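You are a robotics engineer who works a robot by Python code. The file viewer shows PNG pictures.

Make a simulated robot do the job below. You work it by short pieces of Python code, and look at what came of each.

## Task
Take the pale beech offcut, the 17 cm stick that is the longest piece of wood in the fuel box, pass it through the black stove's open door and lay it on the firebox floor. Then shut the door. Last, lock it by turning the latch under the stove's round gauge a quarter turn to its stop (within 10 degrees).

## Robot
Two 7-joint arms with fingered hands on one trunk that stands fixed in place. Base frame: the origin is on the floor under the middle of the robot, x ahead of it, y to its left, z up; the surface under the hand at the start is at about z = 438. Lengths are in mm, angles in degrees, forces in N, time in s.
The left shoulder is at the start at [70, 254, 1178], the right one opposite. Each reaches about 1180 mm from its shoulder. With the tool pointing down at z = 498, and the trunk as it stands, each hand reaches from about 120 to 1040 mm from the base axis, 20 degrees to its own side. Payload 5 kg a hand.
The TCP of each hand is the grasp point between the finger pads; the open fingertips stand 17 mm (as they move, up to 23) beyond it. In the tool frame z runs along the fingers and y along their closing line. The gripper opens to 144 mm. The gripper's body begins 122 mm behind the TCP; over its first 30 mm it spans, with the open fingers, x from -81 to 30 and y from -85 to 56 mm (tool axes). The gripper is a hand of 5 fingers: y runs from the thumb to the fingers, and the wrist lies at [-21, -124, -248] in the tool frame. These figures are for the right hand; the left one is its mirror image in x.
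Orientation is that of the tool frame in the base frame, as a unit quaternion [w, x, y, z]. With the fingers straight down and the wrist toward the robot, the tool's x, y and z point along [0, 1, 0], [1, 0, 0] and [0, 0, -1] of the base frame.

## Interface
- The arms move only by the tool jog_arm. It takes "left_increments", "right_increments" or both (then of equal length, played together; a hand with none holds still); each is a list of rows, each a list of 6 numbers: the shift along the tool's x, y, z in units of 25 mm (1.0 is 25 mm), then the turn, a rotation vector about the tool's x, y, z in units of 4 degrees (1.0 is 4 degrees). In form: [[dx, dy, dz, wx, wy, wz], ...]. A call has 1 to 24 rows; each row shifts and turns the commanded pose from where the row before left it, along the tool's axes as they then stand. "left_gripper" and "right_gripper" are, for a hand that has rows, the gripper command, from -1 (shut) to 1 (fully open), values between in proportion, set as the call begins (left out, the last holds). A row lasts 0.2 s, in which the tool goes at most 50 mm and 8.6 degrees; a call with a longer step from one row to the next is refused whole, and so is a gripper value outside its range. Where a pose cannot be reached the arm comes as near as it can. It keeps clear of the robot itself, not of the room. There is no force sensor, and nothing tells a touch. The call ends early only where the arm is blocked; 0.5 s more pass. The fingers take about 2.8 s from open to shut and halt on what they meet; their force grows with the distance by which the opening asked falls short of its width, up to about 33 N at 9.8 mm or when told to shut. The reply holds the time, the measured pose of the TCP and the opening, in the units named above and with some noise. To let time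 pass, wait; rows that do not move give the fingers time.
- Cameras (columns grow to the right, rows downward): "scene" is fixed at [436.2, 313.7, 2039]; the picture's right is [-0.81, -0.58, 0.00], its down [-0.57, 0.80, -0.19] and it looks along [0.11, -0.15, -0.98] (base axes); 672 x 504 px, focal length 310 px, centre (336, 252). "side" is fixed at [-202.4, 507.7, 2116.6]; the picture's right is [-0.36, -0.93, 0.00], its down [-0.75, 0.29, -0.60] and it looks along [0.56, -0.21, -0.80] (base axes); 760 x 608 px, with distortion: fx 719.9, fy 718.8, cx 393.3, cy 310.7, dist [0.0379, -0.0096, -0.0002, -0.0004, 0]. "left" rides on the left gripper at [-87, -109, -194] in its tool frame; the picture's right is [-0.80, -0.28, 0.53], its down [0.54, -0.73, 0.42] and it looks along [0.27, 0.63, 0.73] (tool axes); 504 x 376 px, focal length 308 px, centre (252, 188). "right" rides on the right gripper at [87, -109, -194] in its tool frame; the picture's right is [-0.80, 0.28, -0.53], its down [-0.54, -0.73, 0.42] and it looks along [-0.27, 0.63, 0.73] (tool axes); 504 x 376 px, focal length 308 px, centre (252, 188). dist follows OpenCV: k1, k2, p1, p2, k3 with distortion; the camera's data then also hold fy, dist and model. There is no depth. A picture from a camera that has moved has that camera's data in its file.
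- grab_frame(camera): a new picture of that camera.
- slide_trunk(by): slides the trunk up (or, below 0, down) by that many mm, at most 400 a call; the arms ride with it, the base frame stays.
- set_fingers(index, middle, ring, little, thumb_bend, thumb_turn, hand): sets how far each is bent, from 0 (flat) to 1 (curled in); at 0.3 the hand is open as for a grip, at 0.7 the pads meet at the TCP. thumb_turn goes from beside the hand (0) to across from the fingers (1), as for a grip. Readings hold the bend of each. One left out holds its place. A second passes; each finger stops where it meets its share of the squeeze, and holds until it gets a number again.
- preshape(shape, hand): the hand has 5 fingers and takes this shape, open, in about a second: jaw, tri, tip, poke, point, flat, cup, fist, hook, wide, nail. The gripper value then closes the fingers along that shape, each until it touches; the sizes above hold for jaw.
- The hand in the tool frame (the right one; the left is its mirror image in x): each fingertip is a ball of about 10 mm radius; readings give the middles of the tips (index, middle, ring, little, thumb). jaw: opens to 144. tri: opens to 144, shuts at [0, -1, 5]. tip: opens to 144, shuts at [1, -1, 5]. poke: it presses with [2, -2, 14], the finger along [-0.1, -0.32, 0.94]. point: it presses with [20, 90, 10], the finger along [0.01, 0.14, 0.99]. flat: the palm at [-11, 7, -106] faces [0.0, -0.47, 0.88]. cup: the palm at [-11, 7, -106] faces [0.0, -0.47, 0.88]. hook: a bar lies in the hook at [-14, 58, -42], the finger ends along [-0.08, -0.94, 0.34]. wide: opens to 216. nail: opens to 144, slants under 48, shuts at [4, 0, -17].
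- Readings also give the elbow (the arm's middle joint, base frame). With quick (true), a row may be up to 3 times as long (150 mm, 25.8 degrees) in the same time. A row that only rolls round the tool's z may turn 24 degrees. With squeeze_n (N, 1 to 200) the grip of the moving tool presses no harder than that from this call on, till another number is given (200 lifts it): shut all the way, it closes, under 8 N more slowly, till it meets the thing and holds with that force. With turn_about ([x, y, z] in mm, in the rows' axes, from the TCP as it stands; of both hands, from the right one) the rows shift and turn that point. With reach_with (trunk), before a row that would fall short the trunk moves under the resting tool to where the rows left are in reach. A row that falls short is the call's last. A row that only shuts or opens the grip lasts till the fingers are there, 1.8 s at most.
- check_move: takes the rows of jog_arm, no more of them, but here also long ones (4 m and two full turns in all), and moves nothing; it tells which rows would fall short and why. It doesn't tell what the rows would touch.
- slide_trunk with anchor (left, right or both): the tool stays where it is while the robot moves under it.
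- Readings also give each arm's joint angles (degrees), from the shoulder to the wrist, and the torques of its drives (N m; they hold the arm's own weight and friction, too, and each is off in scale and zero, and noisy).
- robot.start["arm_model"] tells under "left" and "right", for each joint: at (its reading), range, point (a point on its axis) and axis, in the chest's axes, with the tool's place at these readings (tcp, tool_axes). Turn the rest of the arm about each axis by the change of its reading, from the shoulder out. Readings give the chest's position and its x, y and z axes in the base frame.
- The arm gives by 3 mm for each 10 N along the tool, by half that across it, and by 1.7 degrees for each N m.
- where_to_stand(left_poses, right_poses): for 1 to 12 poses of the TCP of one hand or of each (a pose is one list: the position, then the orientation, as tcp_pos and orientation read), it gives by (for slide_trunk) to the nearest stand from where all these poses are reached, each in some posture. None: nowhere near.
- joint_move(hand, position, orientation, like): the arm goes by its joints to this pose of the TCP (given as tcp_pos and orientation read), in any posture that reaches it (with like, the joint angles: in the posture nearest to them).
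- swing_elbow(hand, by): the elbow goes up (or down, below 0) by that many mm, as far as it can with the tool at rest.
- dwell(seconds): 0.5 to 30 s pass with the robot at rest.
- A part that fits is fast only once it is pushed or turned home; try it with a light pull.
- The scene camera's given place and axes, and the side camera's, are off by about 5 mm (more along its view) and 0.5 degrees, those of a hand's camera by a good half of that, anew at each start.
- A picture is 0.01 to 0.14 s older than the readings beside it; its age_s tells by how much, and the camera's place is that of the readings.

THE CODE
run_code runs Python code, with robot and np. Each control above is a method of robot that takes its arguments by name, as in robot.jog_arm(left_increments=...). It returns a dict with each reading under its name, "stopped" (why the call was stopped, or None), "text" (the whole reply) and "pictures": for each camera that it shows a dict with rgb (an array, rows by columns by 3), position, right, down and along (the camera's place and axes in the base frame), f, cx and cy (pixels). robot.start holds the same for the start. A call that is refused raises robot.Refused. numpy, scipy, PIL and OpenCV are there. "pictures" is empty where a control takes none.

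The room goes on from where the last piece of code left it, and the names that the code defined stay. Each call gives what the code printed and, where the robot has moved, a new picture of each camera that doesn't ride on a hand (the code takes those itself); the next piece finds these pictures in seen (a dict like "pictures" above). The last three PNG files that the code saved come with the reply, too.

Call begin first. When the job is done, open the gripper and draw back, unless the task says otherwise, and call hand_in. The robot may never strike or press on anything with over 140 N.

Request:
begin()

```text
The code runs in /workdir/runs/start0.
time_s: 0.0
left_tcp_pos: [492.9, 452.8, 1065.7]
left_orientation: [-0.001, 0.707, 0.707, 0.0]
left_gripper_width: 143.5
left_shape: jaw
left_bend: [0.3, 0.3, 0.3, 0.3, 0.3, 0.97]
left_fingertips: [[-9.5, 80.9, 4.7], [15.8, 82.4, 6.1], [38.8, 83.4, 0.4], [60.9, 79.3, -26.0], [0.3, -82.7, 2.7]]
left_joint angles: [3.9, 71.9, 30.9, 137.6, 77.0, -98.6, 36.9]
left_joint torques: [17.0, 28.09, 11.87, -2.14, -2.0, 1.51, 0.14]
left_elbow: [106.8, 708.5, 1053.0]
right_tcp_pos: [698.0, -492.2, 1171.1]
right_orientation: [-0.001, 0.707, 0.707, 0.0]
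right_gripper_width: 143.4
right_shape: jaw
right_bend: [0.3, 0.3, 0.3, 0.3, 0.3, 0.97]
right_fingertips: [[9.3, 81.2, 4.9], [-15.7, 82.1, 5.7], [-38.4, 83.8, 0.5], [-60.5, 80.5, -26.1], [-0.9, -82.9, 2.9]]
right_joint angles: [77.4, 68.4, -41.4, 103.5, 74.3, -94.6, 27.2]
right_joint torques: [28.06, 5.96, 19.53, 1.94, -1.24, 1.99, 0.14]
right_elbow: [264.8, -680.8, 1161.0]
trunk travel left (down, up): [-275.0, 665.0]
chest position: [4.6, -0.2, 1177.5]
chest axes: [[1.0, 0.0, -0.0039], [0.0, 1.0, 0.0], [0.0039, 0.0, 1.0]]
at 0 s; pictures: scene, side
```

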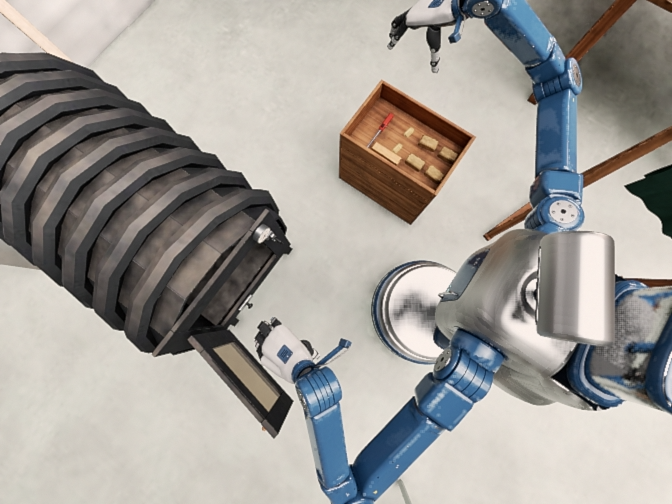

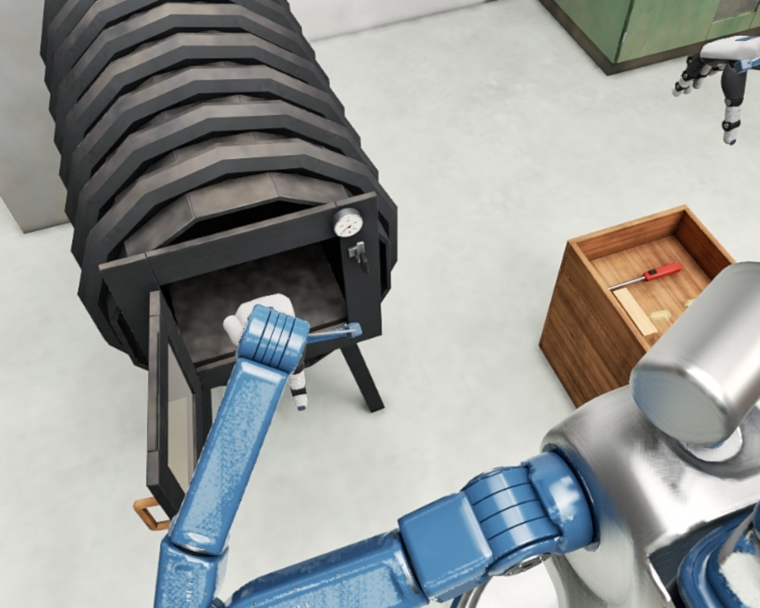

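```python
import numpy as np, cv2, json
from PIL import Image
print(robot.start.keys())
print(json.dumps(robot.start['arm_model'], default=str))
for c,p in robot.start['pictures'].items():
    print(c, {k:v for k,v in p.items() if k!='rgb'})
def save(p,name,scale=1,crop=None):
    im=p['rgb'] if isinstance(p,dict) else p
    if crop is not None:
        x0,y0,x1,y1=crop; im=im[y0:y1,x0:x1]
    im=cv2.resize(np.ascontiguousarray(im),None,fx=scale,fy=scale,interpolation=cv2.INTER_CUBIC)
    Image.fromarray(im).save(name)
l=robot.grab_frame(camera='left'); r=robot.grab_frame(camera='right')
print(l.keys())
for x in (l,r):
  for c,p in x['pictures'].items():
    print(c, {k:v for k,v in p.items() if k!='rgb'})
save(l['pictures']['left'],'l.png',2); save(r['pictures']['right'],'r.png',2)
save(robot.start['pictures']['scene'],'s.png',5,(320,70,490,230))
```

```text
dict_keys(['stopped', 'text', 'time_s', 'left_tcp_pos', 'left_orientation', 'left_gripper_width', 'left_shape', 'left_bend', 'left_fingertips', 'left_joint angles', 'left_joint torques', 'left_elbow', 'right_tcp_pos', 'right_orientation', 'right_gripper_width', 'right_shape', 'right_bend', 'right_fingertips', 'right_joint angles', 'right_joint torques', 'right_elbow', 'trunk travel left (down, up)', 'chest position', 'chest axes', 'pictures', 'arm_model'])
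{"left": {"at": [3.89, 71.86, 30.9, 137.62, 77.03, -98.64, 36.94], "range": [[-66.0, 170.0], [-23.0, 147.0], [-147.0, 147.0], [2.0, 144.0], [-164.0, 164.0], [-115.0, 115.0], [-172.0, 172.0]], "point": [[65.4, 171.7, 0.7], [65.4, 253.7, 0.7], [68.6, 387.2, -42.9], [104.7, 704.1, -125.4], [200.8, 648.6, -35.7], [358.5, 474.1, 140.3], [391.9, 474.1, 96.6]], "axis": [[0.0, -1.0, 0.0], [0.9974, 0.0, 0.0717], [-0.0223, -0.9503, 0.3106], [0.5708, -0.2672, -0.7764], [-0.5368, 0.5942, -0.599], [-0.4775, -0.7993, -0.365], [-0.6071, -0.0001, 0.7946]], "slides": [false, false, false, false, false, false, false], "tcp": [484.4, 452.8, -107.1], "tool_axes": [[-0.0002, 1.0, 0.0001], [1.0, 0.0002, 0.0067], [0.0067, 0.0001, -1.0]]}, "right": {"at": [77.38, 68.38, -41.44, 103.54, 74.27, -94.57, 27.16], "range": [[-66.0, 170.0], [-23.0, 147.0], [-147.0, 147.0], [2.0, 144.0], [-164.0, 164.0], [-115.0, 115.0], [-172.0, 172.0]], "point": [[65.4, -171.7, 0.7], [65.4, -253.7, 0.7], [115.9, -384.2, -10.4], [260.6, -680.2, -15.2], [370.0, -647.1, 70.2], [562.8, -513.5, 247.0], [596.2, -513.5, 203.3]], "axis": [[0.0, -1.0, 0.0], [-0.2147, 0.0, -0.9767], [0.3599, -0.9296, -0.0791], [-0.5385, -0.2762, 0.7961], [0.6565, 0.4547, 0.6018], [0.3625, -0.8899, 0.277], [0.6072, 0.0, -0.7946]], "slides": [false, false, false, false, false, false, false], "tcp": [688.8, -492.2, -0.4], "tool_axes": [[0.0002, 1.0, 0.0002], [1.0, -0.0002, 0.0067], [0.0067, 0.0002, -1.0]]}}
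scene {'position': array([ 436.2,  313.7, 2039. ]), 'right': array([-0.8146, -0.58  ,  0.    ]), 'down': array([-0.5698,  0.8003, -0.1866]), 'along': array([ 0.1082, -0.152 , -0.9824]), 'f': 310.3, 'cx': 336.0, 'cy': 252.0, 'age_s': 0.058}
right {'position': array([ 588.6, -404.1, 1365.2]), 'right': array([ 0.283 , -0.7966,  0.5343]), 'down': array([-0.7266, -0.5416, -0.4226]), 'along': array([ 0.6261, -0.2686, -0.7321]), 'f': 307.9, 'cx': 252.0, 'cy': 188.0, 'age_s': 0.026}
left {'position': array([ 383.5,  367.3, 1259.8]), 'right': array([-0.284 , -0.7959, -0.5347]), 'down': array([-0.7261,  0.5427, -0.4222]), 'along': array([ 0.6262,  0.2683, -0.7321]), 'f': 307.9, 'cx': 252.0, 'cy': 188.0, 'age_s': 0.041}
side {'position': array([-202.4,  507.7, 2116.6]), 'right': array([-0.3588, -0.9334,  0.    ]), 'down': array([-0.7486,  0.2878, -0.5973]), 'along': array([ 0.5575, -0.2143, -0.802 ]), 'f': 719.9, 'cx': 393.3, 'cy': 310.7, 'fy': 718.8, 'dist': array([ 0.0379, -0.0096, -0.0002, -0.0004,  0.    ]), 'model': 'radial', 'age_s': 0.045}
dict_keys(['stopped', 'text', 'taken', 'pictures'])
left {'position': array([ 383.5,  367.3, 1259.8]), 'right': array([-0.284 , -0.7959, -0.5347]), 'down': array([-0.7261,  0.5427, -0.4222]), 'along': array([ 0.6262,  0.2683, -0.7321]), 'f': 307.9, 'cx': 252.0, 'cy': 188.0, 'age_s': 0.041}
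right {'position': array([ 588.6, -404.1, 1365.2]), 'right': array([ 0.283 , -0.7966,  0.5343]), 'down': array([-0.7266, -0.5416, -0.4226]), 'along': array([ 0.6261, -0.2686, -0.7321]), 'f': 307.9, 'cx': 252.0, 'cy': 188.0, 'age_s': 0.026}
at 0 s; pictures: l.png, r.png, s.png
```

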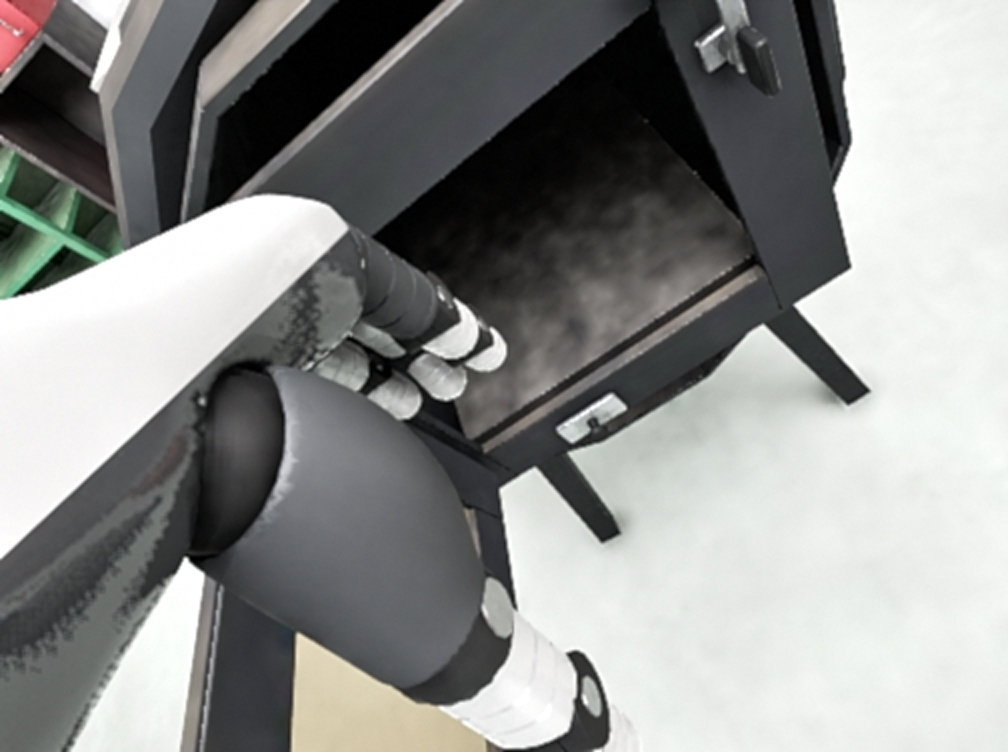

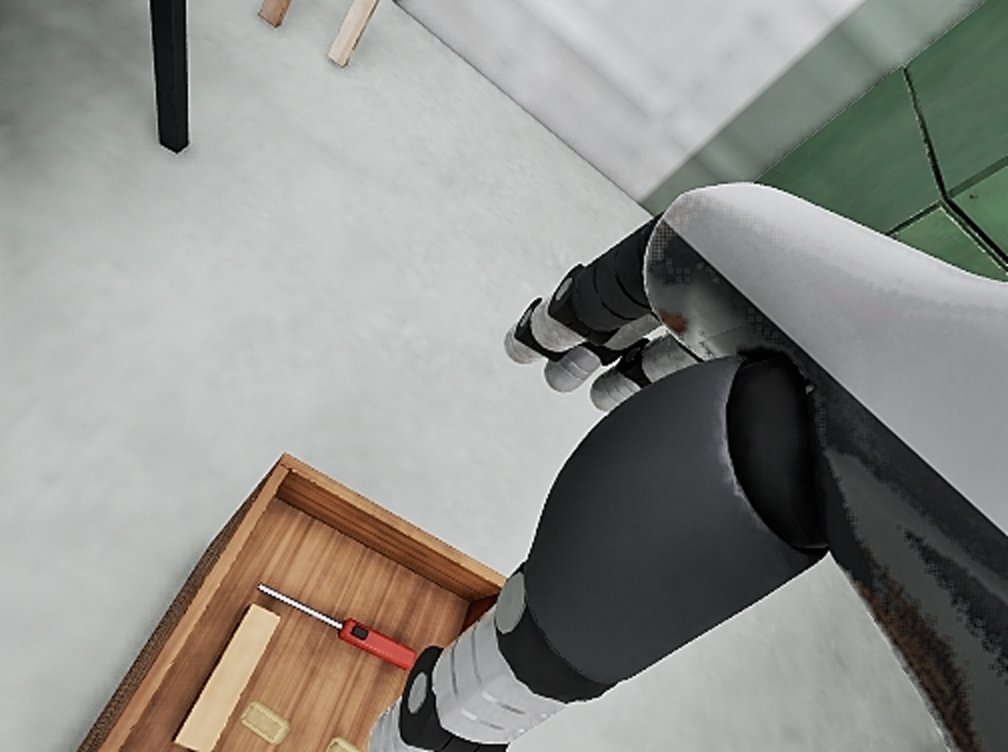

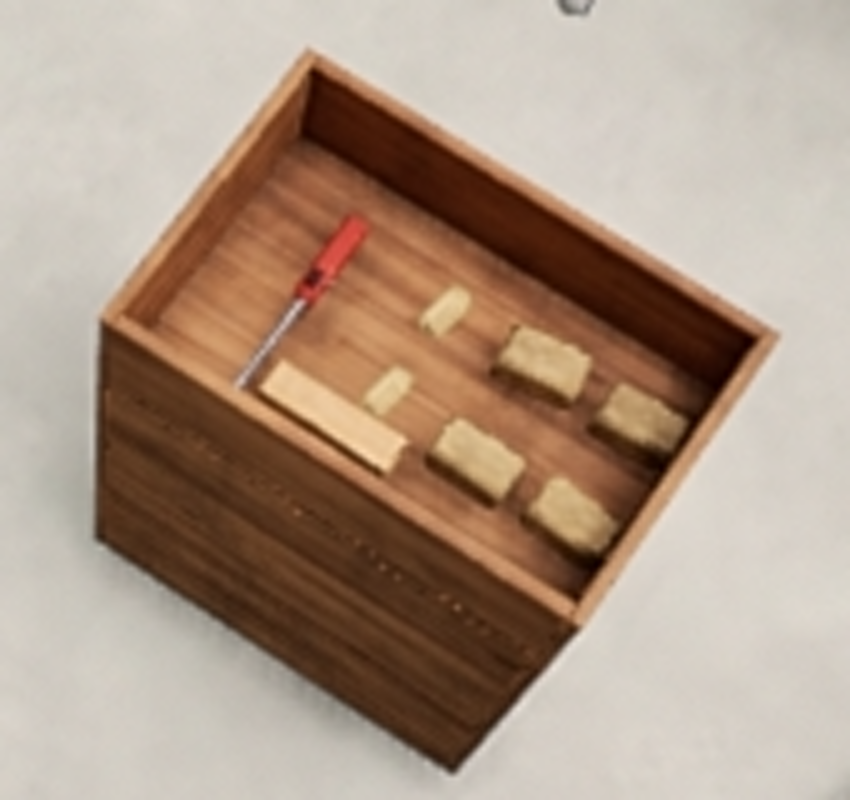

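```python
from scipy.spatial.transform import Rotation as Rot
np.set_printoptions(precision=1,suppress=True)
S0=robot.start['pictures']
L0=l['pictures']['left']; R0=r['pictures']['right']
def ray(p,u,v):
    fy=p.get('fy',p['f'])
    if 'dist' in p and p['dist'] is not None:
        K=np.array([[p['f'],0,p['cx']],[0,fy,p['cy']],[0,0,1.]])
        x,y=cv2.undistortPoints(np.array([[[u,v]]],float),K,np.array(p['dist'],float))[0,0]
    else:
        x=(u-p['cx'])/p['f']; y=(v-p['cy'])/fy
    d=np.array(p['along'])+x*np.array(p['right'])+y*np.array(p['down'])
    return np.array(p['position'],float), d/np.linalg.norm(d)
def proj(p,X):
    X=np.array(X,float)-p['position']
    z=X@p['along']; x=X@p['right']/z; y=X@p['down']/z
    if 'dist' in p and p['dist'] is not None:
        k1,k2,p1,p2,k3=p['dist']; r2=x*x+y*y
        s=1+k1*r2+k2*r2**2+k3*r2**3
        x,y=x*s+2*p1*x*y+p2*(r2+2*x*x), y*s+p1*(r2+2*y*y)+2*p2*x*y
    return np.array([p['cx']+p['f']*x,p['cy']+p.get('fy',p['f'])*y])
def tri(*obs):
    A=np.zeros((3,3));b=np.zeros(3);rs=[]
    for p,u,v in obs:
        o,d=ray(p,u,v);M=np.eye(3)-np.outer(d,d);A+=M;b+=M@o;rs.append((o,d))
    X=np.linalg.solve(A,b)
    return X,[round(float(np.linalg.norm(np.cross(X-o,d))),1) for o,d in rs]
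def onz(p,u,v,z):
    o,d=ray(p,u,v);return o+d*(z-o[2])/d[2]
def onplane(p,u,v,P0,n):
    o,d=ray(p,u,v);n=np.array(n,float);return o+d*((np.array(P0)-o)@n)/(d@n)
def zoom(p,name,crop,scale,marks=None,grid=10):
    # coordinates: pixel centres are integers
    x0,y0,x1,y1=crop
    im=cv2.resize(np.ascontiguousarray(p['rgb'][y0:y1,x0:x1]),None,fx=scale,fy=scale,interpolation=cv2.INTER_CUBIC)
    if grid:
        for x in range((x0//grid+1)*grid,x1,grid):
            X=int((x-x0+.5)*scale); cv2.line(im,(X,0),(X,6),(255,0,0),1); cv2.putText(im,str(x),(X-12,18),0,.4,(255,0,0),1)
        for y in range((y0//grid+1)*grid,y1,grid):
            Y=int((y-y0+.5)*scale); cv2.line(im,(0,Y),(6,Y),(255,0,0),1); cv2.putText(im,str(y),(8,Y+4),0,.4,(255,0,0),1)
    if marks is not None:
        for X in marks:
            u,v=proj(p,X); cv2.circle(im,(int((u-x0+.5)*scale),int((v-y0+.5)*scale)),3,(0,255,0),-1)
    Image.fromarray(im).save(name)
zoom(S0['scene'],'a.png',(140,190,320,450),4,grid=20)
zoom(S0['side'],'b.png',(80,170,420,550),3,grid=20)
zoom(S0['side'],'c.png',(530,190,760,420),4,grid=20)
```

```text
at 0 s; pictures: a.png, b.png, c.png
```

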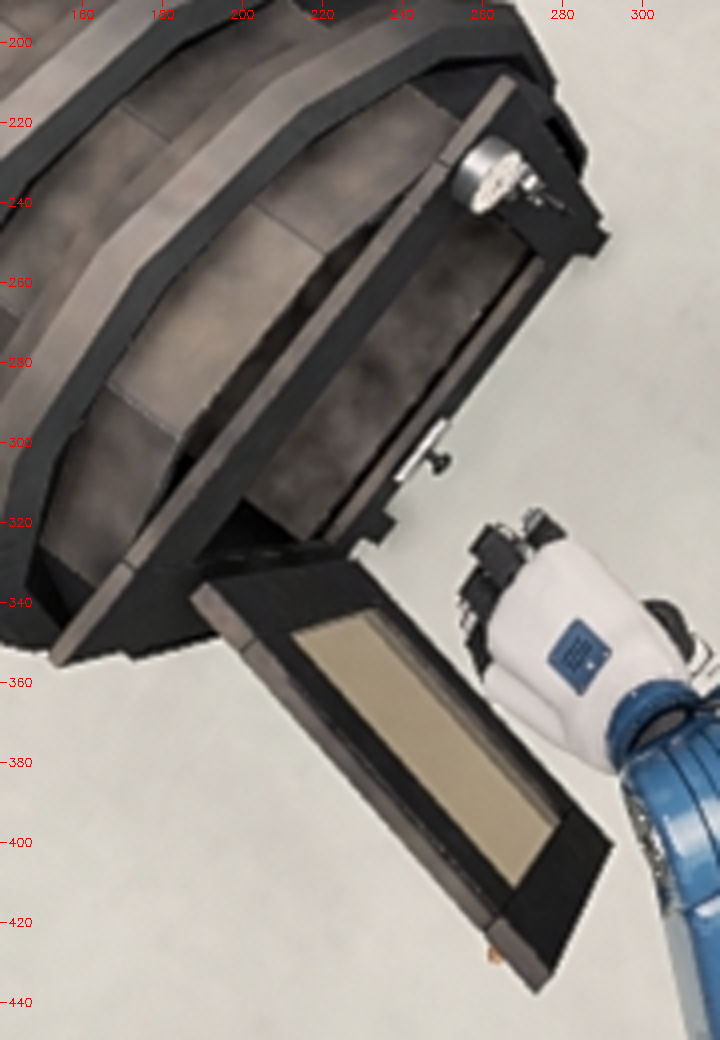

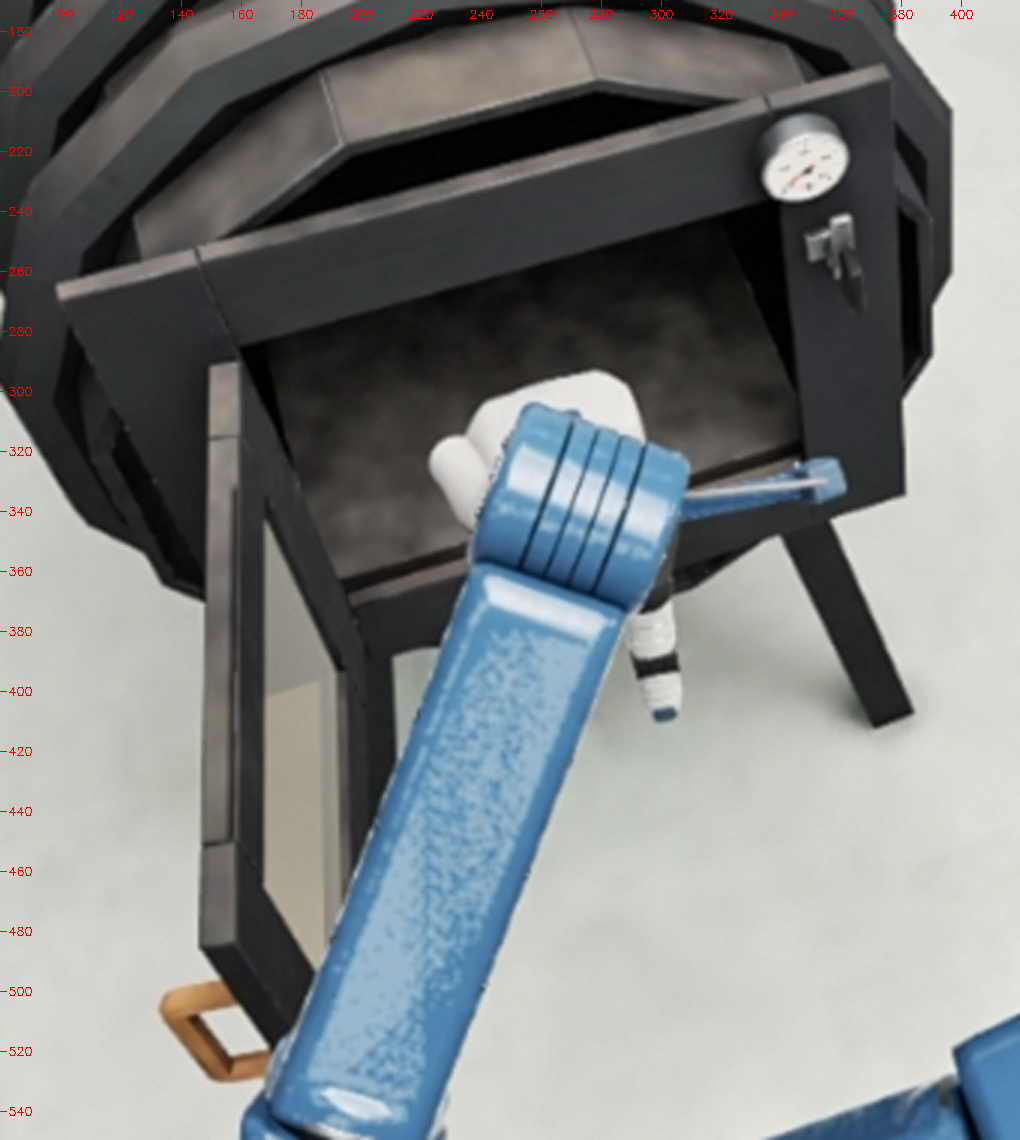

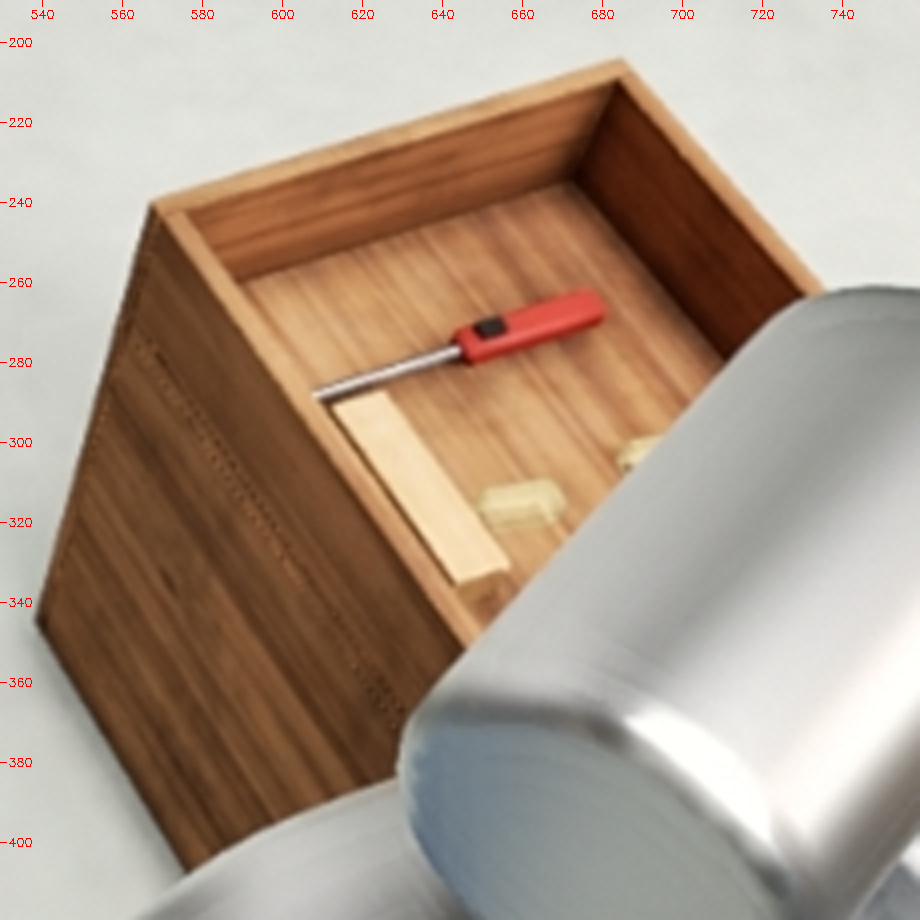

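```python
sc=S0['scene']; sd=S0['side']
def A(x,y): return (sc,140+x/4-.5,190+y/4-.5)
def B(x,y): return (sd,80+x/3-.5,170+y/3-.5)
def C(x,y): return (sd,530+x/4-.5,190+y/4-.5)
def SS(x,y): return (sc,320+x/5-.5,70+y/5-.5)
def LL(x,y): return (L0,x/2-.5,y/2-.5)
def RR(x,y): return (R0,x/2-.5,y/2-.5)
pts={
'box top far-left':[SS(103,318),C(150,203)],
'box top far-right':[SS(308,47),C(622,58)],
'box top far-left R':[SS(103,318),C(150,203),RR(284,453)],
'box bottom far-left':[SS(97,540),C(37,622)],
'stick far-left':[SS(260,391),C(333,403),RR(252,604)],
'stick far-right':[SS(281,361),C(384,391),RR(281,615)],
'stick near-left':[SS(387,473),C(458,583),RR(175,741)],
'stick near-right':[SS(407,441),C(510,567)],
'plate top right':[A(516,87),B(889,78)],
'plate top left':[A(64,667),B(58,299)],
'plate bot right':[B(906,492),LL(850,265)],
'open bot right':[A(545,262),B(805,470),LL(765,277)],
'open top right':[B(779,203),LL(652,8)],
'open bot left':[B(353,605),LL(484,452)],
'gauge':[A(497,180),B(806,166)],
'door top free in':[A(552,977),B(236,942)],
'door top free out':[A(537,995),B(200,947)],
'door top hinge in':[A(207,583),B(240,362)],
'door top hinge out':[A(191,598),B(210,366)],
'latch tip':[B(860,308),LL(773,93)],
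'latch catch':[B(808,234),LL(697,42)],
}
for k,v in pts.items(): print(k,*tri(*v))
for z in [550]:
    print(onz(*SS(780,333),z),onz(*SS(580,625),z))
```

```text
box top far-left [ 955.9 -471.2  534.3] [13.5, 13.5]
box top far-right [ 969.8 -891.7  513.9] [16.1, 16.1]
box top far-left R [ 938.9 -448.9  570.4] [12.2, 17.5, 5.7]
box bottom far-left [ 950.  -467.9   -7.3] [18.4, 18.4]
stick far-left [ 776.9 -520.   492.3] [14.7, 19.9, 5.4]
stick far-right [ 779.  -562.9  487.5] [12.9, 21.4, 8.7]
stick near-left [ 615.1 -522.9  482.6] [11.9, 19.4, 7.8]
stick near-right [ 624.3 -590.2  446.9] [14.0, 14.0]
plate top right [ 784.9  176.2 1103.2] [10.1, 10.1]
plate top left [ 778.3  708.3 1113.7] [7.4, 7.4]
plate bot right [981.3  91.5 311.5] [2.6, 2.6]
open bot right [792.4 260.3 681.2] [10.4, 15.3, 5.8]
open top right [ 781.6  258.8 1015.6] [9.3, 9.3]
open bot left [749.8 609.4 747.1] [0.4, 0.4]
gauge [ 763.5  242.8 1065.8] [9.2, 9.2]
door top free in [ 367.4  695.7 1037.6] [8.7, 8.7]
door top free out [ 369.6  712.1 1039.9] [7.5, 7.5]
door top hinge in [ 755.1  625.4 1042.6] [10.1, 10.1]
door top hinge out [ 758.7  642.6 1041.7] [9.0, 9.0]
latch tip [769.  207.2 899.8] [8.6, 8.6]
latch catch [794.1 236.4 962.9] [9.3, 9.3]
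[ 362.5 -847.3  550. ] [ 361.7 -450.2  550. ]
at 0 s; pictures: none, as the robot has not moved
```

```python
R_0=np.array([[0,1,0],[1,0,0],[0,0,-1.]])
def ori(yaw=0,pitch=0,roll=0):
    return Rot.from_euler('z',yaw,degrees=True).as_matrix()@Rot.from_euler('y',-pitch,degrees=True).as_matrix()@R_0@Rot.from_euler('z',roll,degrees=True).as_matrix()
def q2R(q): return Rot.from_quat([q[1],q[2],q[3],q[0]]).as_matrix()
def R2q(R):
    x,y,z,w=Rot.from_matrix(R).as_quat(); return [float(w),float(x),float(y),float(z)]
ST={k:v for k,v in robot.start.items() if k!='pictures'}
def upd(o):
    for k,v in o.items():
        if k!='pictures': ST[k]=v
    return o
def pose(h): return np.array(ST[h+'_tcp_pos'],float), q2R(ST[h+'_orientation'])
def mkrows(p0,Ra,wps,mm=30,deg=6):
    rows=[];p=p0.copy();R=Ra.copy()
    for p1,R1 in wps:
        p1=np.array(p1,float)
        if R1 is None: R1=R
        rv=Rot.from_matrix(R.T@R1).as_rotvec()
        n=max(1,int(np.ceil(max(np.linalg.norm(p1-p)/mm,np.degrees(np.linalg.norm(rv))/deg))))
        dp=(p1-p)/n; dR=Rot.from_rotvec(rv/n).as_matrix()
        for i in range(n):
            rows.append([float(x) for x in list(R.T@dp/25)+list(np.degrees(rv/n)/4)])
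            R=R@dR
        p=p1
    return rows
def show(h):
    print(h,'tcp',np.array(ST[h+'_tcp_pos']),'q',ST[h+'_orientation'],'w',ST[h+'_gripper_width'],'\n  j',ST[h+'_joint angles'],'elbow',ST[h+'_elbow'],'chestz',ST['chest position'][2],'\n  tq',ST[h+'_joint torques'])
def go(h,wps,mm=30,deg=6,grip=None,quiet=False,**kw):
    if isinstance(wps,tuple): wps=[wps]
    rows=mkrows(*pose(h),wps,mm,deg)
    for i in range(0,len(rows),24):
        a={h+'_increments':rows[i:i+24]}
        if grip is not None: a[h+'_gripper']=grip
        o=upd(robot.jog_arm(**a,**kw))
        if o['stopped']:
            print('STOPPED',o['stopped']); print(o['text']); show(h); return False
    if not quiet: show(h)
    return True
def chk(h,wps,mm=150,deg=25):
    if isinstance(wps,tuple): wps=[wps]
    rows=mkrows(*pose(h),wps,mm,deg)
    o=robot.check_move(**{h+'_increments':rows}); print(o['text']); return o
def snap(c):
    o=robot.grab_frame(camera=c); return o['pictures'][c]
chk('left',(np.array([430,380,1080]),ori(-10,30)))
o=robot.jog_arm(left_increments=[[0]*6]); print(o['text']); print(o['pictures'].keys())
```

```text
left hand would fall short: row 1, 2 (row 1: joint 4 at its end (1 is at the shoulder); short by 23.0 mm and 7.0 degrees; the last pose is in reach with the trunk moved by -250.0 mm; with reach_with the robot looks for a place from which the rows are in reach)
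left fingertips at the last pose, as now bent (base frame): [[498.0, 359.0, 1117.0], [504.0, 383.0, 1117.0], [506.0, 406.0, 1123.0], [494.0, 431.0, 1144.0], [359.0, 392.0, 1037.0]]
time_s: 0.9
left_tcp_pos: [491.6, 451.8, 1066.4]
left_orientation: [-0.001, 0.707, 0.707, 0.0]
left_gripper_width: 143.5
left_shape: jaw
left_bend: [0.3, 0.3, 0.3, 0.3, 0.3, 0.97]
left_fingertips: [[-9.5, 80.9, 4.7], [15.8, 82.4, 6.1], [38.8, 83.4, 0.4], [60.9, 79.3, -26.0], [0.3, -82.7, 2.7]]
left_joint angles: [3.9, 71.8, 31.0, 137.7, 77.1, -98.8, 37.0]
left_joint torques: [16.36, 27.93, 11.91, -2.14, -2.08, 1.58, 0.19]
left_elbow: [106.8, 708.5, 1053.0]
right_tcp_pos: [697.8, -492.1, 1171.0]
right_orientation: [-0.001, 0.707, 0.707, 0.0]
right_gripper_width: 143.4
right_shape: jaw
right_bend: [0.3, 0.3, 0.3, 0.3, 0.3, 0.97]
right_fingertips: [[9.3, 81.2, 4.9], [-15.7, 82.1, 5.7], [-38.4, 83.8, 0.5], [-60.5, 80.5, -26.1], [-0.9, -82.9, 2.9]]
right_joint angles: [77.4, 68.3, -41.5, 103.5, 74.3, -94.6, 27.2]
right_joint torques: [27.91, 6.6, 20.64, 2.44, -0.93, 2.16, 0.07]
right_elbow: [264.8, -680.8, 1161.0]
left joints allow a turn about the tool's z of: [130.0, -140.0]
trunk travel left (down, up): [-275.0, 665.0]
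chest position: [4.5, -0.2, 1177.5]
chest axes: [[1.0, 0.0, -0.0038], [0.0, 1.0, 0.0], [0.0038, 0.0, 1.0]]
dict_keys([])
at 1 s; pictures: scene, side
```

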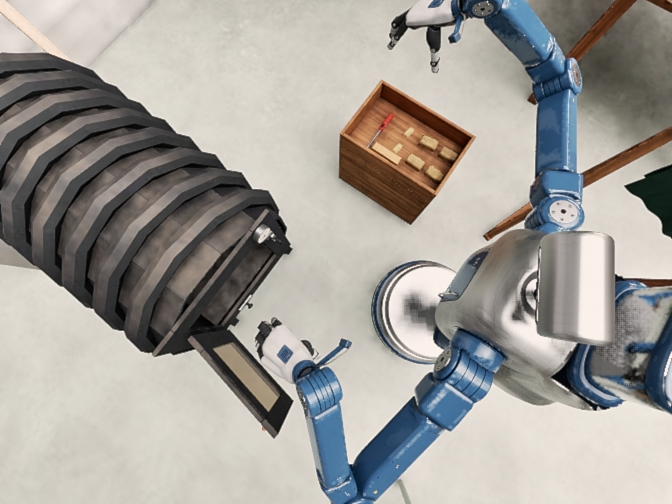

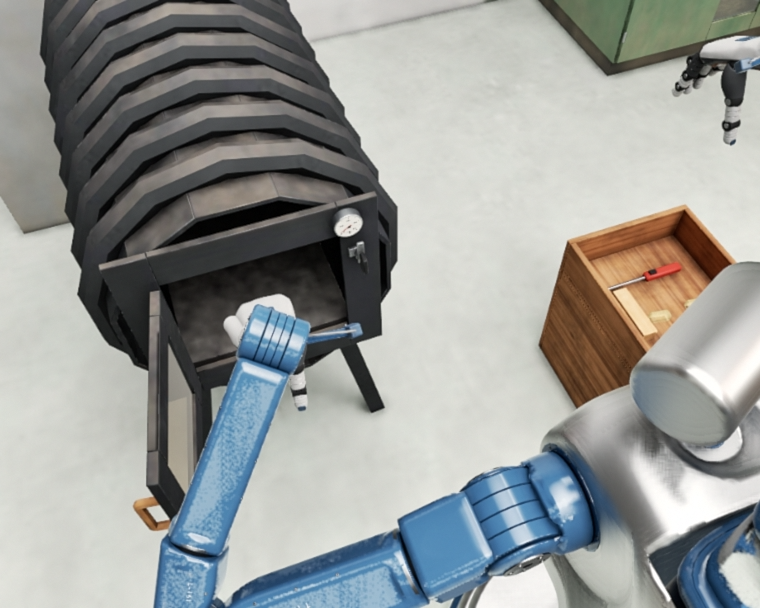

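```python
AM=robot.start['arm_model']
def fk(h,q,chest=None):
    m=AM[h]; R=np.eye(3); t=np.zeros(3); P=[]
    for i in range(7):
        a=np.array(m['axis'][i]); pt=np.array(m['point'][i])
        P.append(R@pt+t)
        Ri=Rot.from_rotvec(a/np.linalg.norm(a)*np.radians(q[i]-m['at'][i])).as_matrix()
        t=R@(pt-Ri@pt)+t; R=R@Ri
    c=np.array(ST['chest position'] if chest is None else [4.5,-.2,chest]); Cx=np.array(ST['chest axes']).T
    tcp=R@np.array(m['tcp'])+t; Rt=R@np.array(m['tool_axes']).T
    return c+Cx@tcp, Cx@Rt, np.array([c+Cx@p for p in P])
print(fk('left',ST['left_joint angles']))
w=(np.array([540,220,980]),ori(-20,15))
chk('left',w)
```

```text
(array([ 488.9,  452.8, 1068.8]), array([[-0.,  1.,  0.],
       [ 1.,  0.,  0.],
       [ 0.,  0., -1.]]), array([[  70. ,  171.5, 1177.9],
       [  70. ,  253.5, 1177.9],
       [  73. ,  387. , 1134.4],
       [ 108.8,  704. , 1052. ],
       [ 205.3,  648.5, 1141.3],
       [ 363.7,  473.9, 1316.6],
       [ 397. ,  474. , 1272.8]]))
left hand would fall short: row 1, 2 (row 1: joint 4 at its end (1 is at the shoulder); short by 32.0 mm and 3.0 degrees; the last pose is in reach with the trunk moved by -200.0 mm; with reach_with the robot looks for a place from which the rows are in reach)
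left fingertips at the last pose, as now bent (base frame): [[610.0, 184.0, 998.0], [620.0, 207.0, 997.0], [627.0, 229.0, 1003.0], [626.0, 253.0, 1027.0], [464.0, 247.0, 957.0]]
at 1 s; pictures: scene, side
```

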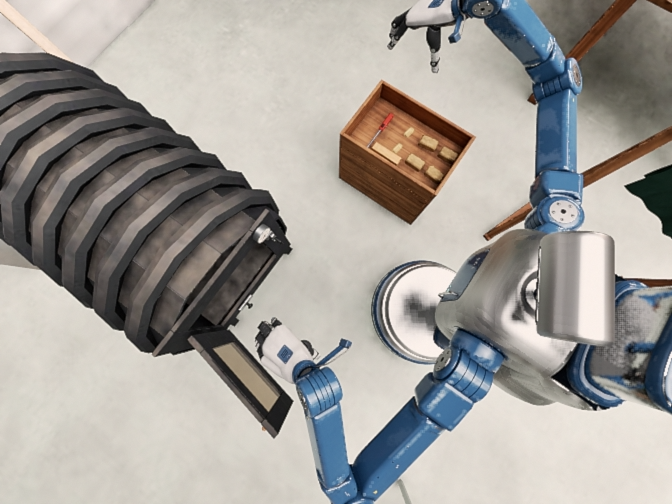

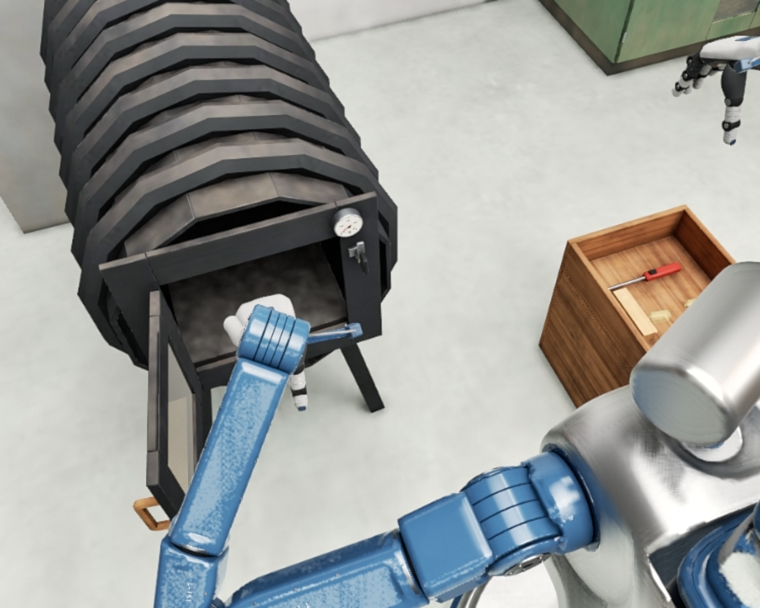

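```python
w=(np.array([560,20,980]),ori(40,30))
o=chk('right',w)
if 'fall short' not in o['text']:
    go('right',w)
    R1=snap('right'); save(R1,'r.png',2)
```

```text
right hand would fall short: row 4 (row 4: joint 4 at its end (1 is at the shoulder); short by 83.0 mm and 7.0 degrees; the last pose is in reach with the trunk moved by 50.0 mm; with reach_with the robot looks for a place from which the rows are in reach)
right fingertips at the last pose, as now bent (base frame): [[609.0, 73.0, 1016.0], [626.0, 55.0, 1016.0], [639.0, 36.0, 1022.0], [641.0, 9.0, 1043.0], [505.0, -26.0, 936.0]]
at 1 s; pictures: scene, side
```

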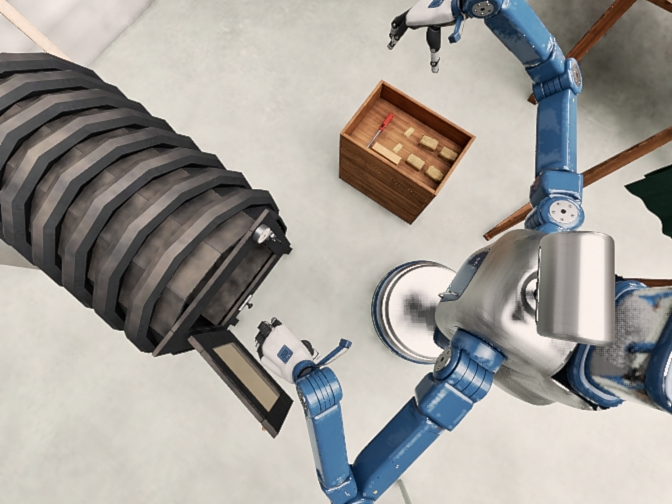

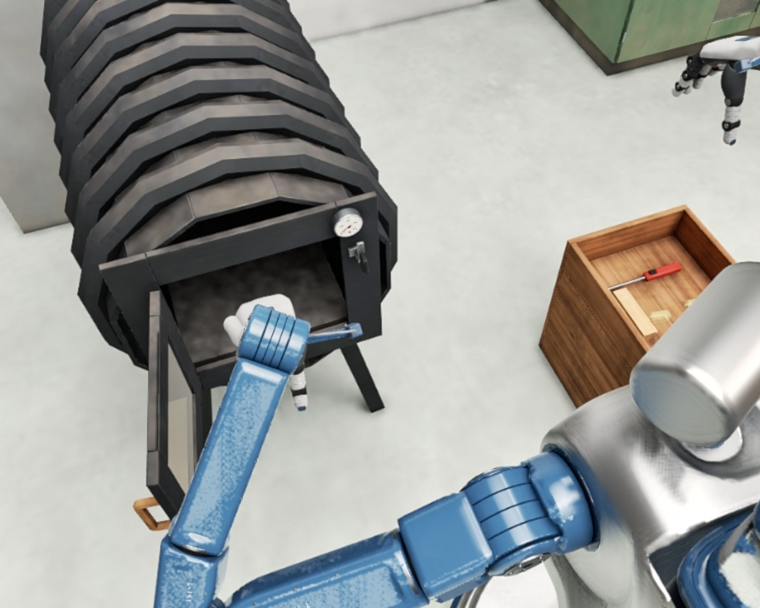

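```python
w=[(np.array([650,-120,980]),ori(20,15)),(np.array([610,70,900]),ori(30,25))]
o=chk('right',w)
if 'fall short' not in o['text']:
    go('right',w)
    R1=snap('right'); save(R1,'r.png',2)
```

```text
every row is in reach
right fingertips at the last pose, as now bent (base frame): [[670.0, 115.0, 930.0], [684.0, 94.0, 929.0], [694.0, 74.0, 935.0], [693.0, 48.0, 958.0], [545.0, 33.0, 862.0]]
right tcp [609.   68.6 899.5] q [0.107, 0.49, 0.845, 0.185] w 143.9 
  j [52.7, 31.3, -68.7, 133.6, 13.0, -77.3, 58.0] elbow [410.8, -469.2, 936.3] chestz 1178.2 
  tq [29.19, 0.55, 17.83, 10.39, -2.75, 1.61, -0.01]
at 7 s; pictures: scene, side, r.png
```

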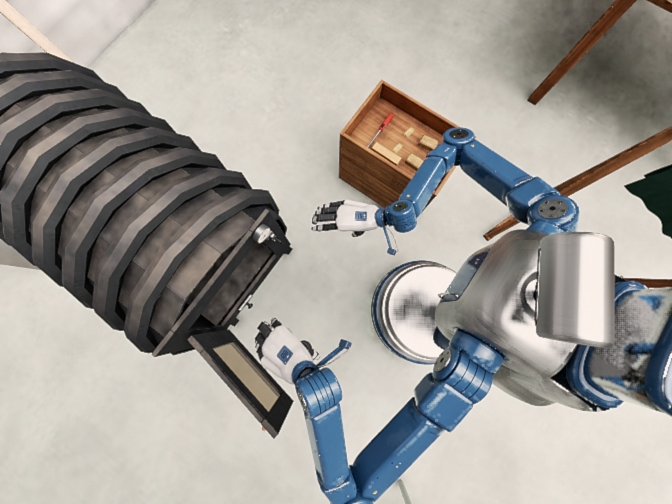

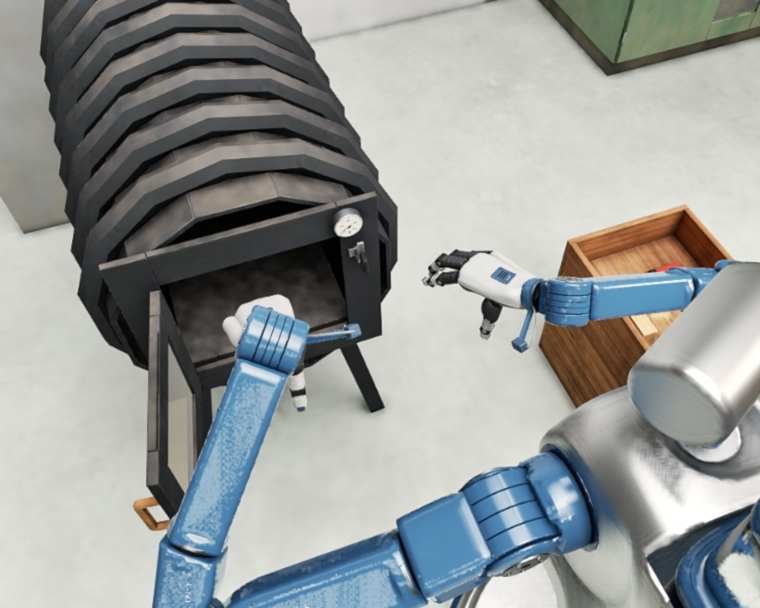

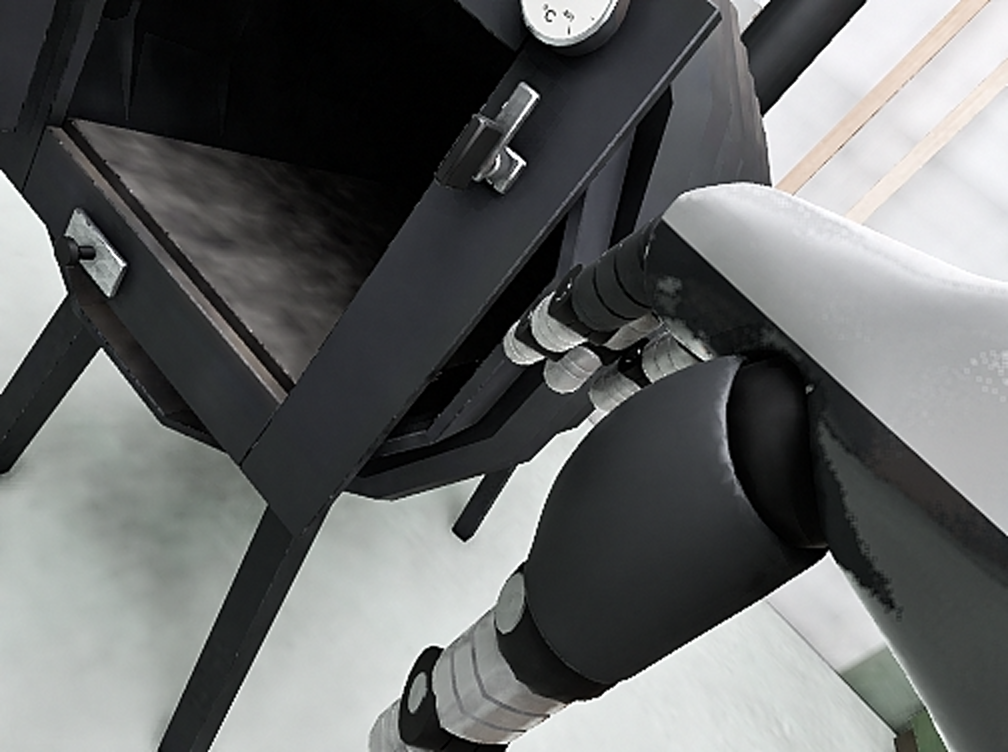

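```python
w=[(np.array([620,220,880]),ori(30,30))]
o=chk('right',w)
if 'fall short' not in o['text']:
    go('right',w)
    R2=snap('right'); save(R2,'r.png',2)
def bright(p,g=0.55):
    q=dict(p); q['rgb']=(255*(p['rgb']/255.)**g).astype(np.uint8); return q
zoom(bright(R1),'a.png',(200,0,330,120),7)
zoom(bright(L0),'b.png',(320,0,420,70),8)
```

```text
every row is in reach
right fingertips at the last pose, as now bent (base frame): [[677.0, 265.0, 917.0], [691.0, 245.0, 917.0], [701.0, 224.0, 923.0], [698.0, 196.0, 945.0], [558.0, 186.0, 837.0]]
right tcp [619.7 220.9 881.1] q [0.131, 0.483, 0.837, 0.223] w 143.9 
  j [51.8, 13.0, -75.2, 120.3, -1.1, -78.2, 60.6] elbow [438.9, -325.1, 896.4] chestz 1177.4 
  tq [31.15, -7.52, 18.61, 11.2, -2.98, 1.44, 0.01]
at 8 s; pictures: scene, side, r.png, a.png, b.png
```

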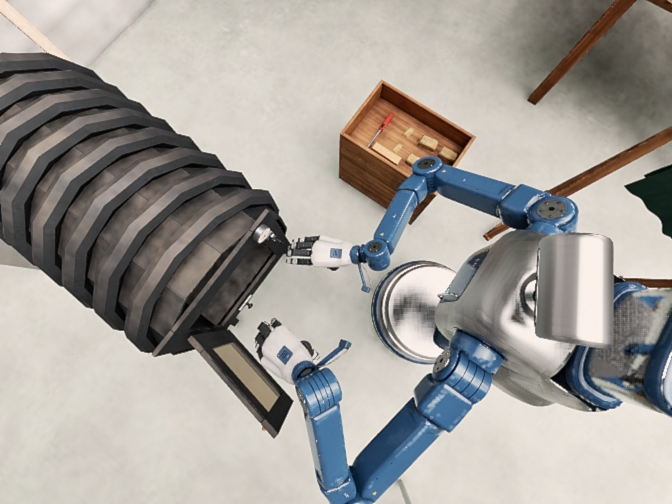

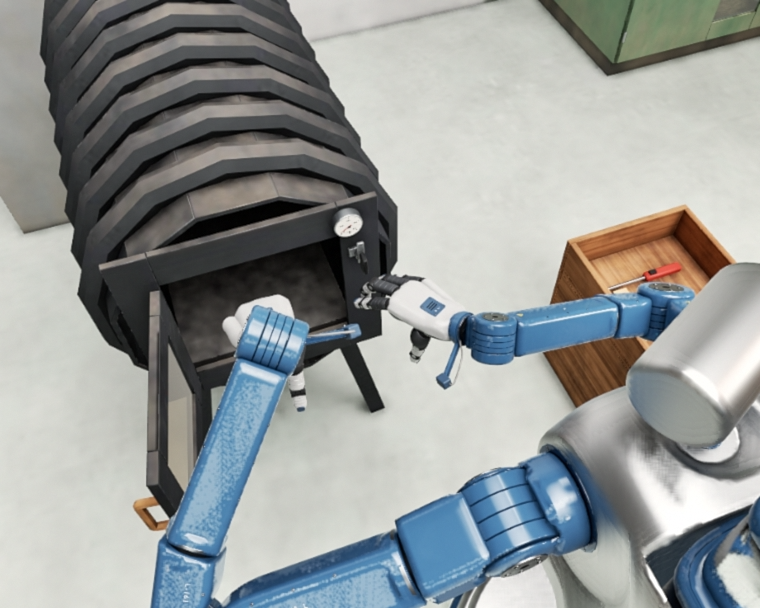

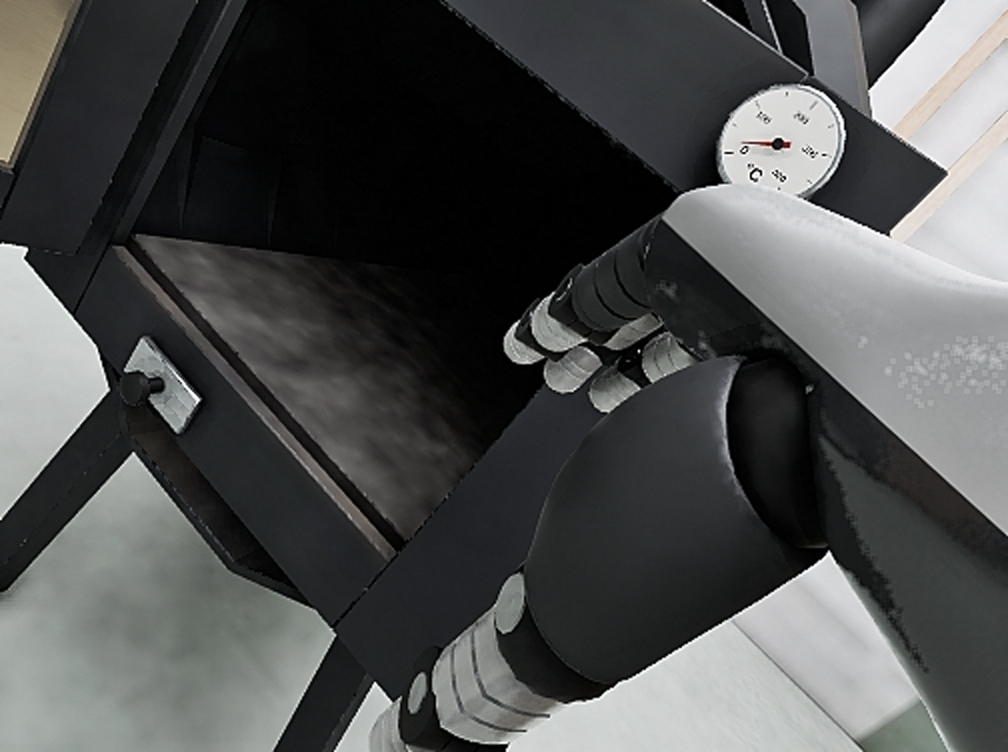

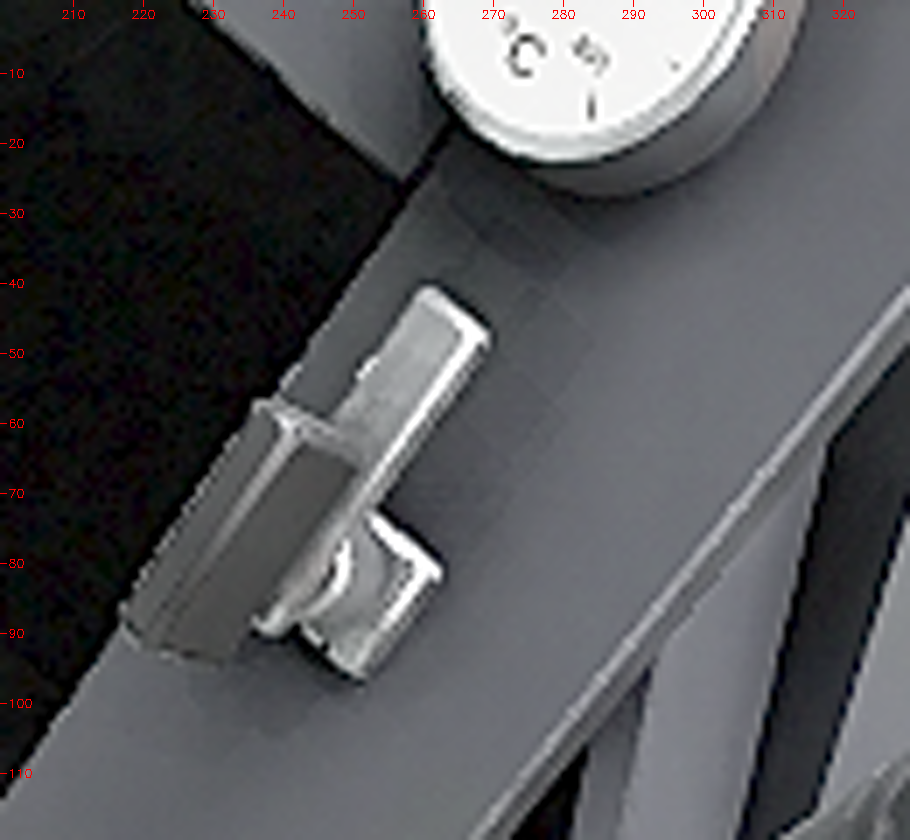

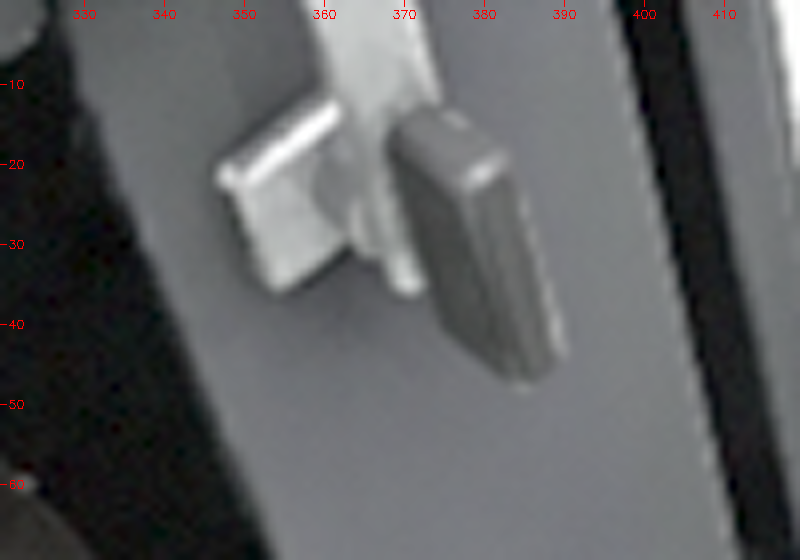

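```python
def H(p,x,y): return (p,x/2-.5,y/2-.5)
def Z1(x,y): return (R1,200+x/7-.5,y/7-.5)
def Z0(x,y): return (L0,320+x/8-.5,y/8-.5)
pts={
'open bot right front':[H(R1,281,405),H(R2,389,562),H(L0,765,277)],
'open bot right front RR':[H(R1,281,405),H(R2,389,562)],
'open bot left front':[H(R1,50,127),H(R2,112,245),H(L0,484,452)],
'open bot left front RR':[H(R1,50,127),H(R2,112,245)],
'seam bottom right':[H(R1,241,466),H(R2,335,628),H(L0,780,308)],
'plate bot right':[H(R1,296,535),H(L0,850,265)],
'plate top right':[H(R1,719,12),H(R2,946,174)],
'open top right':[H(R1,514,52),H(L0,652,8)],
'floor front left':[H(R1,70,119),H(R2,134,235)],
'vent plate c1':[H(R1,77,208),H(R2,144,336),H(L0,556,428)],
'vent plate c2':[H(R1,107,297),H(R2,178,434),H(L0,627,407)],
'grip top front':[Z1(270,412),Z0(483,172)],
'grip bot front':[Z1(135,622),Z0(545,368)],
'base top left':[Z0(222,172),],
}
for k,v in pts.items():
    if len(v)>1: print(k,*tri(*v))
zoom(bright(R2),'a.png',(0,60,260,330),4,grid=20)
zoom(bright(L0),'b.png',(200,0,440,270),4,grid=20)
zoom(bright(R1),'c.png',(0,20,240,290),4,grid=20)
```

```text
open bot right front [779.2 268.  698.6] [1.1, 2.0, 1.7]
open bot right front RR [780.7 267.9 698.2] [1.4, 1.4]
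open bot left front [781.6 632.  700.1] [2.4, 1.2, 2.0]
open bot left front RR [779.9 631.2 700.4] [1.6, 1.6]
seam bottom right [782.8 266.1 619.6] [2.8, 0.4, 3.0]
plate bot right [779.  184.9 624.1] [3.0, 3.0]
plate top right [ 780.8  184.6 1100.6] [0.8, 0.8]
open top right [ 777.7  269.7 1018.2] [0.9, 0.9]
floor front left [792.6 629.1 714.4] [1.9, 1.9]
vent plate c1 [772.5 547.1 672.1] [3.1, 0.8, 3.5]
vent plate c2 [769.5 467.7 635.2] [3.0, 0.8, 2.6]
grip top front [723.8 233.6 983.7] [2.3, 2.3]
grip bot front [723.3 232.5 944.4] [1.7, 1.7]
at 8 s; pictures: a.png, b.png, c.png
```

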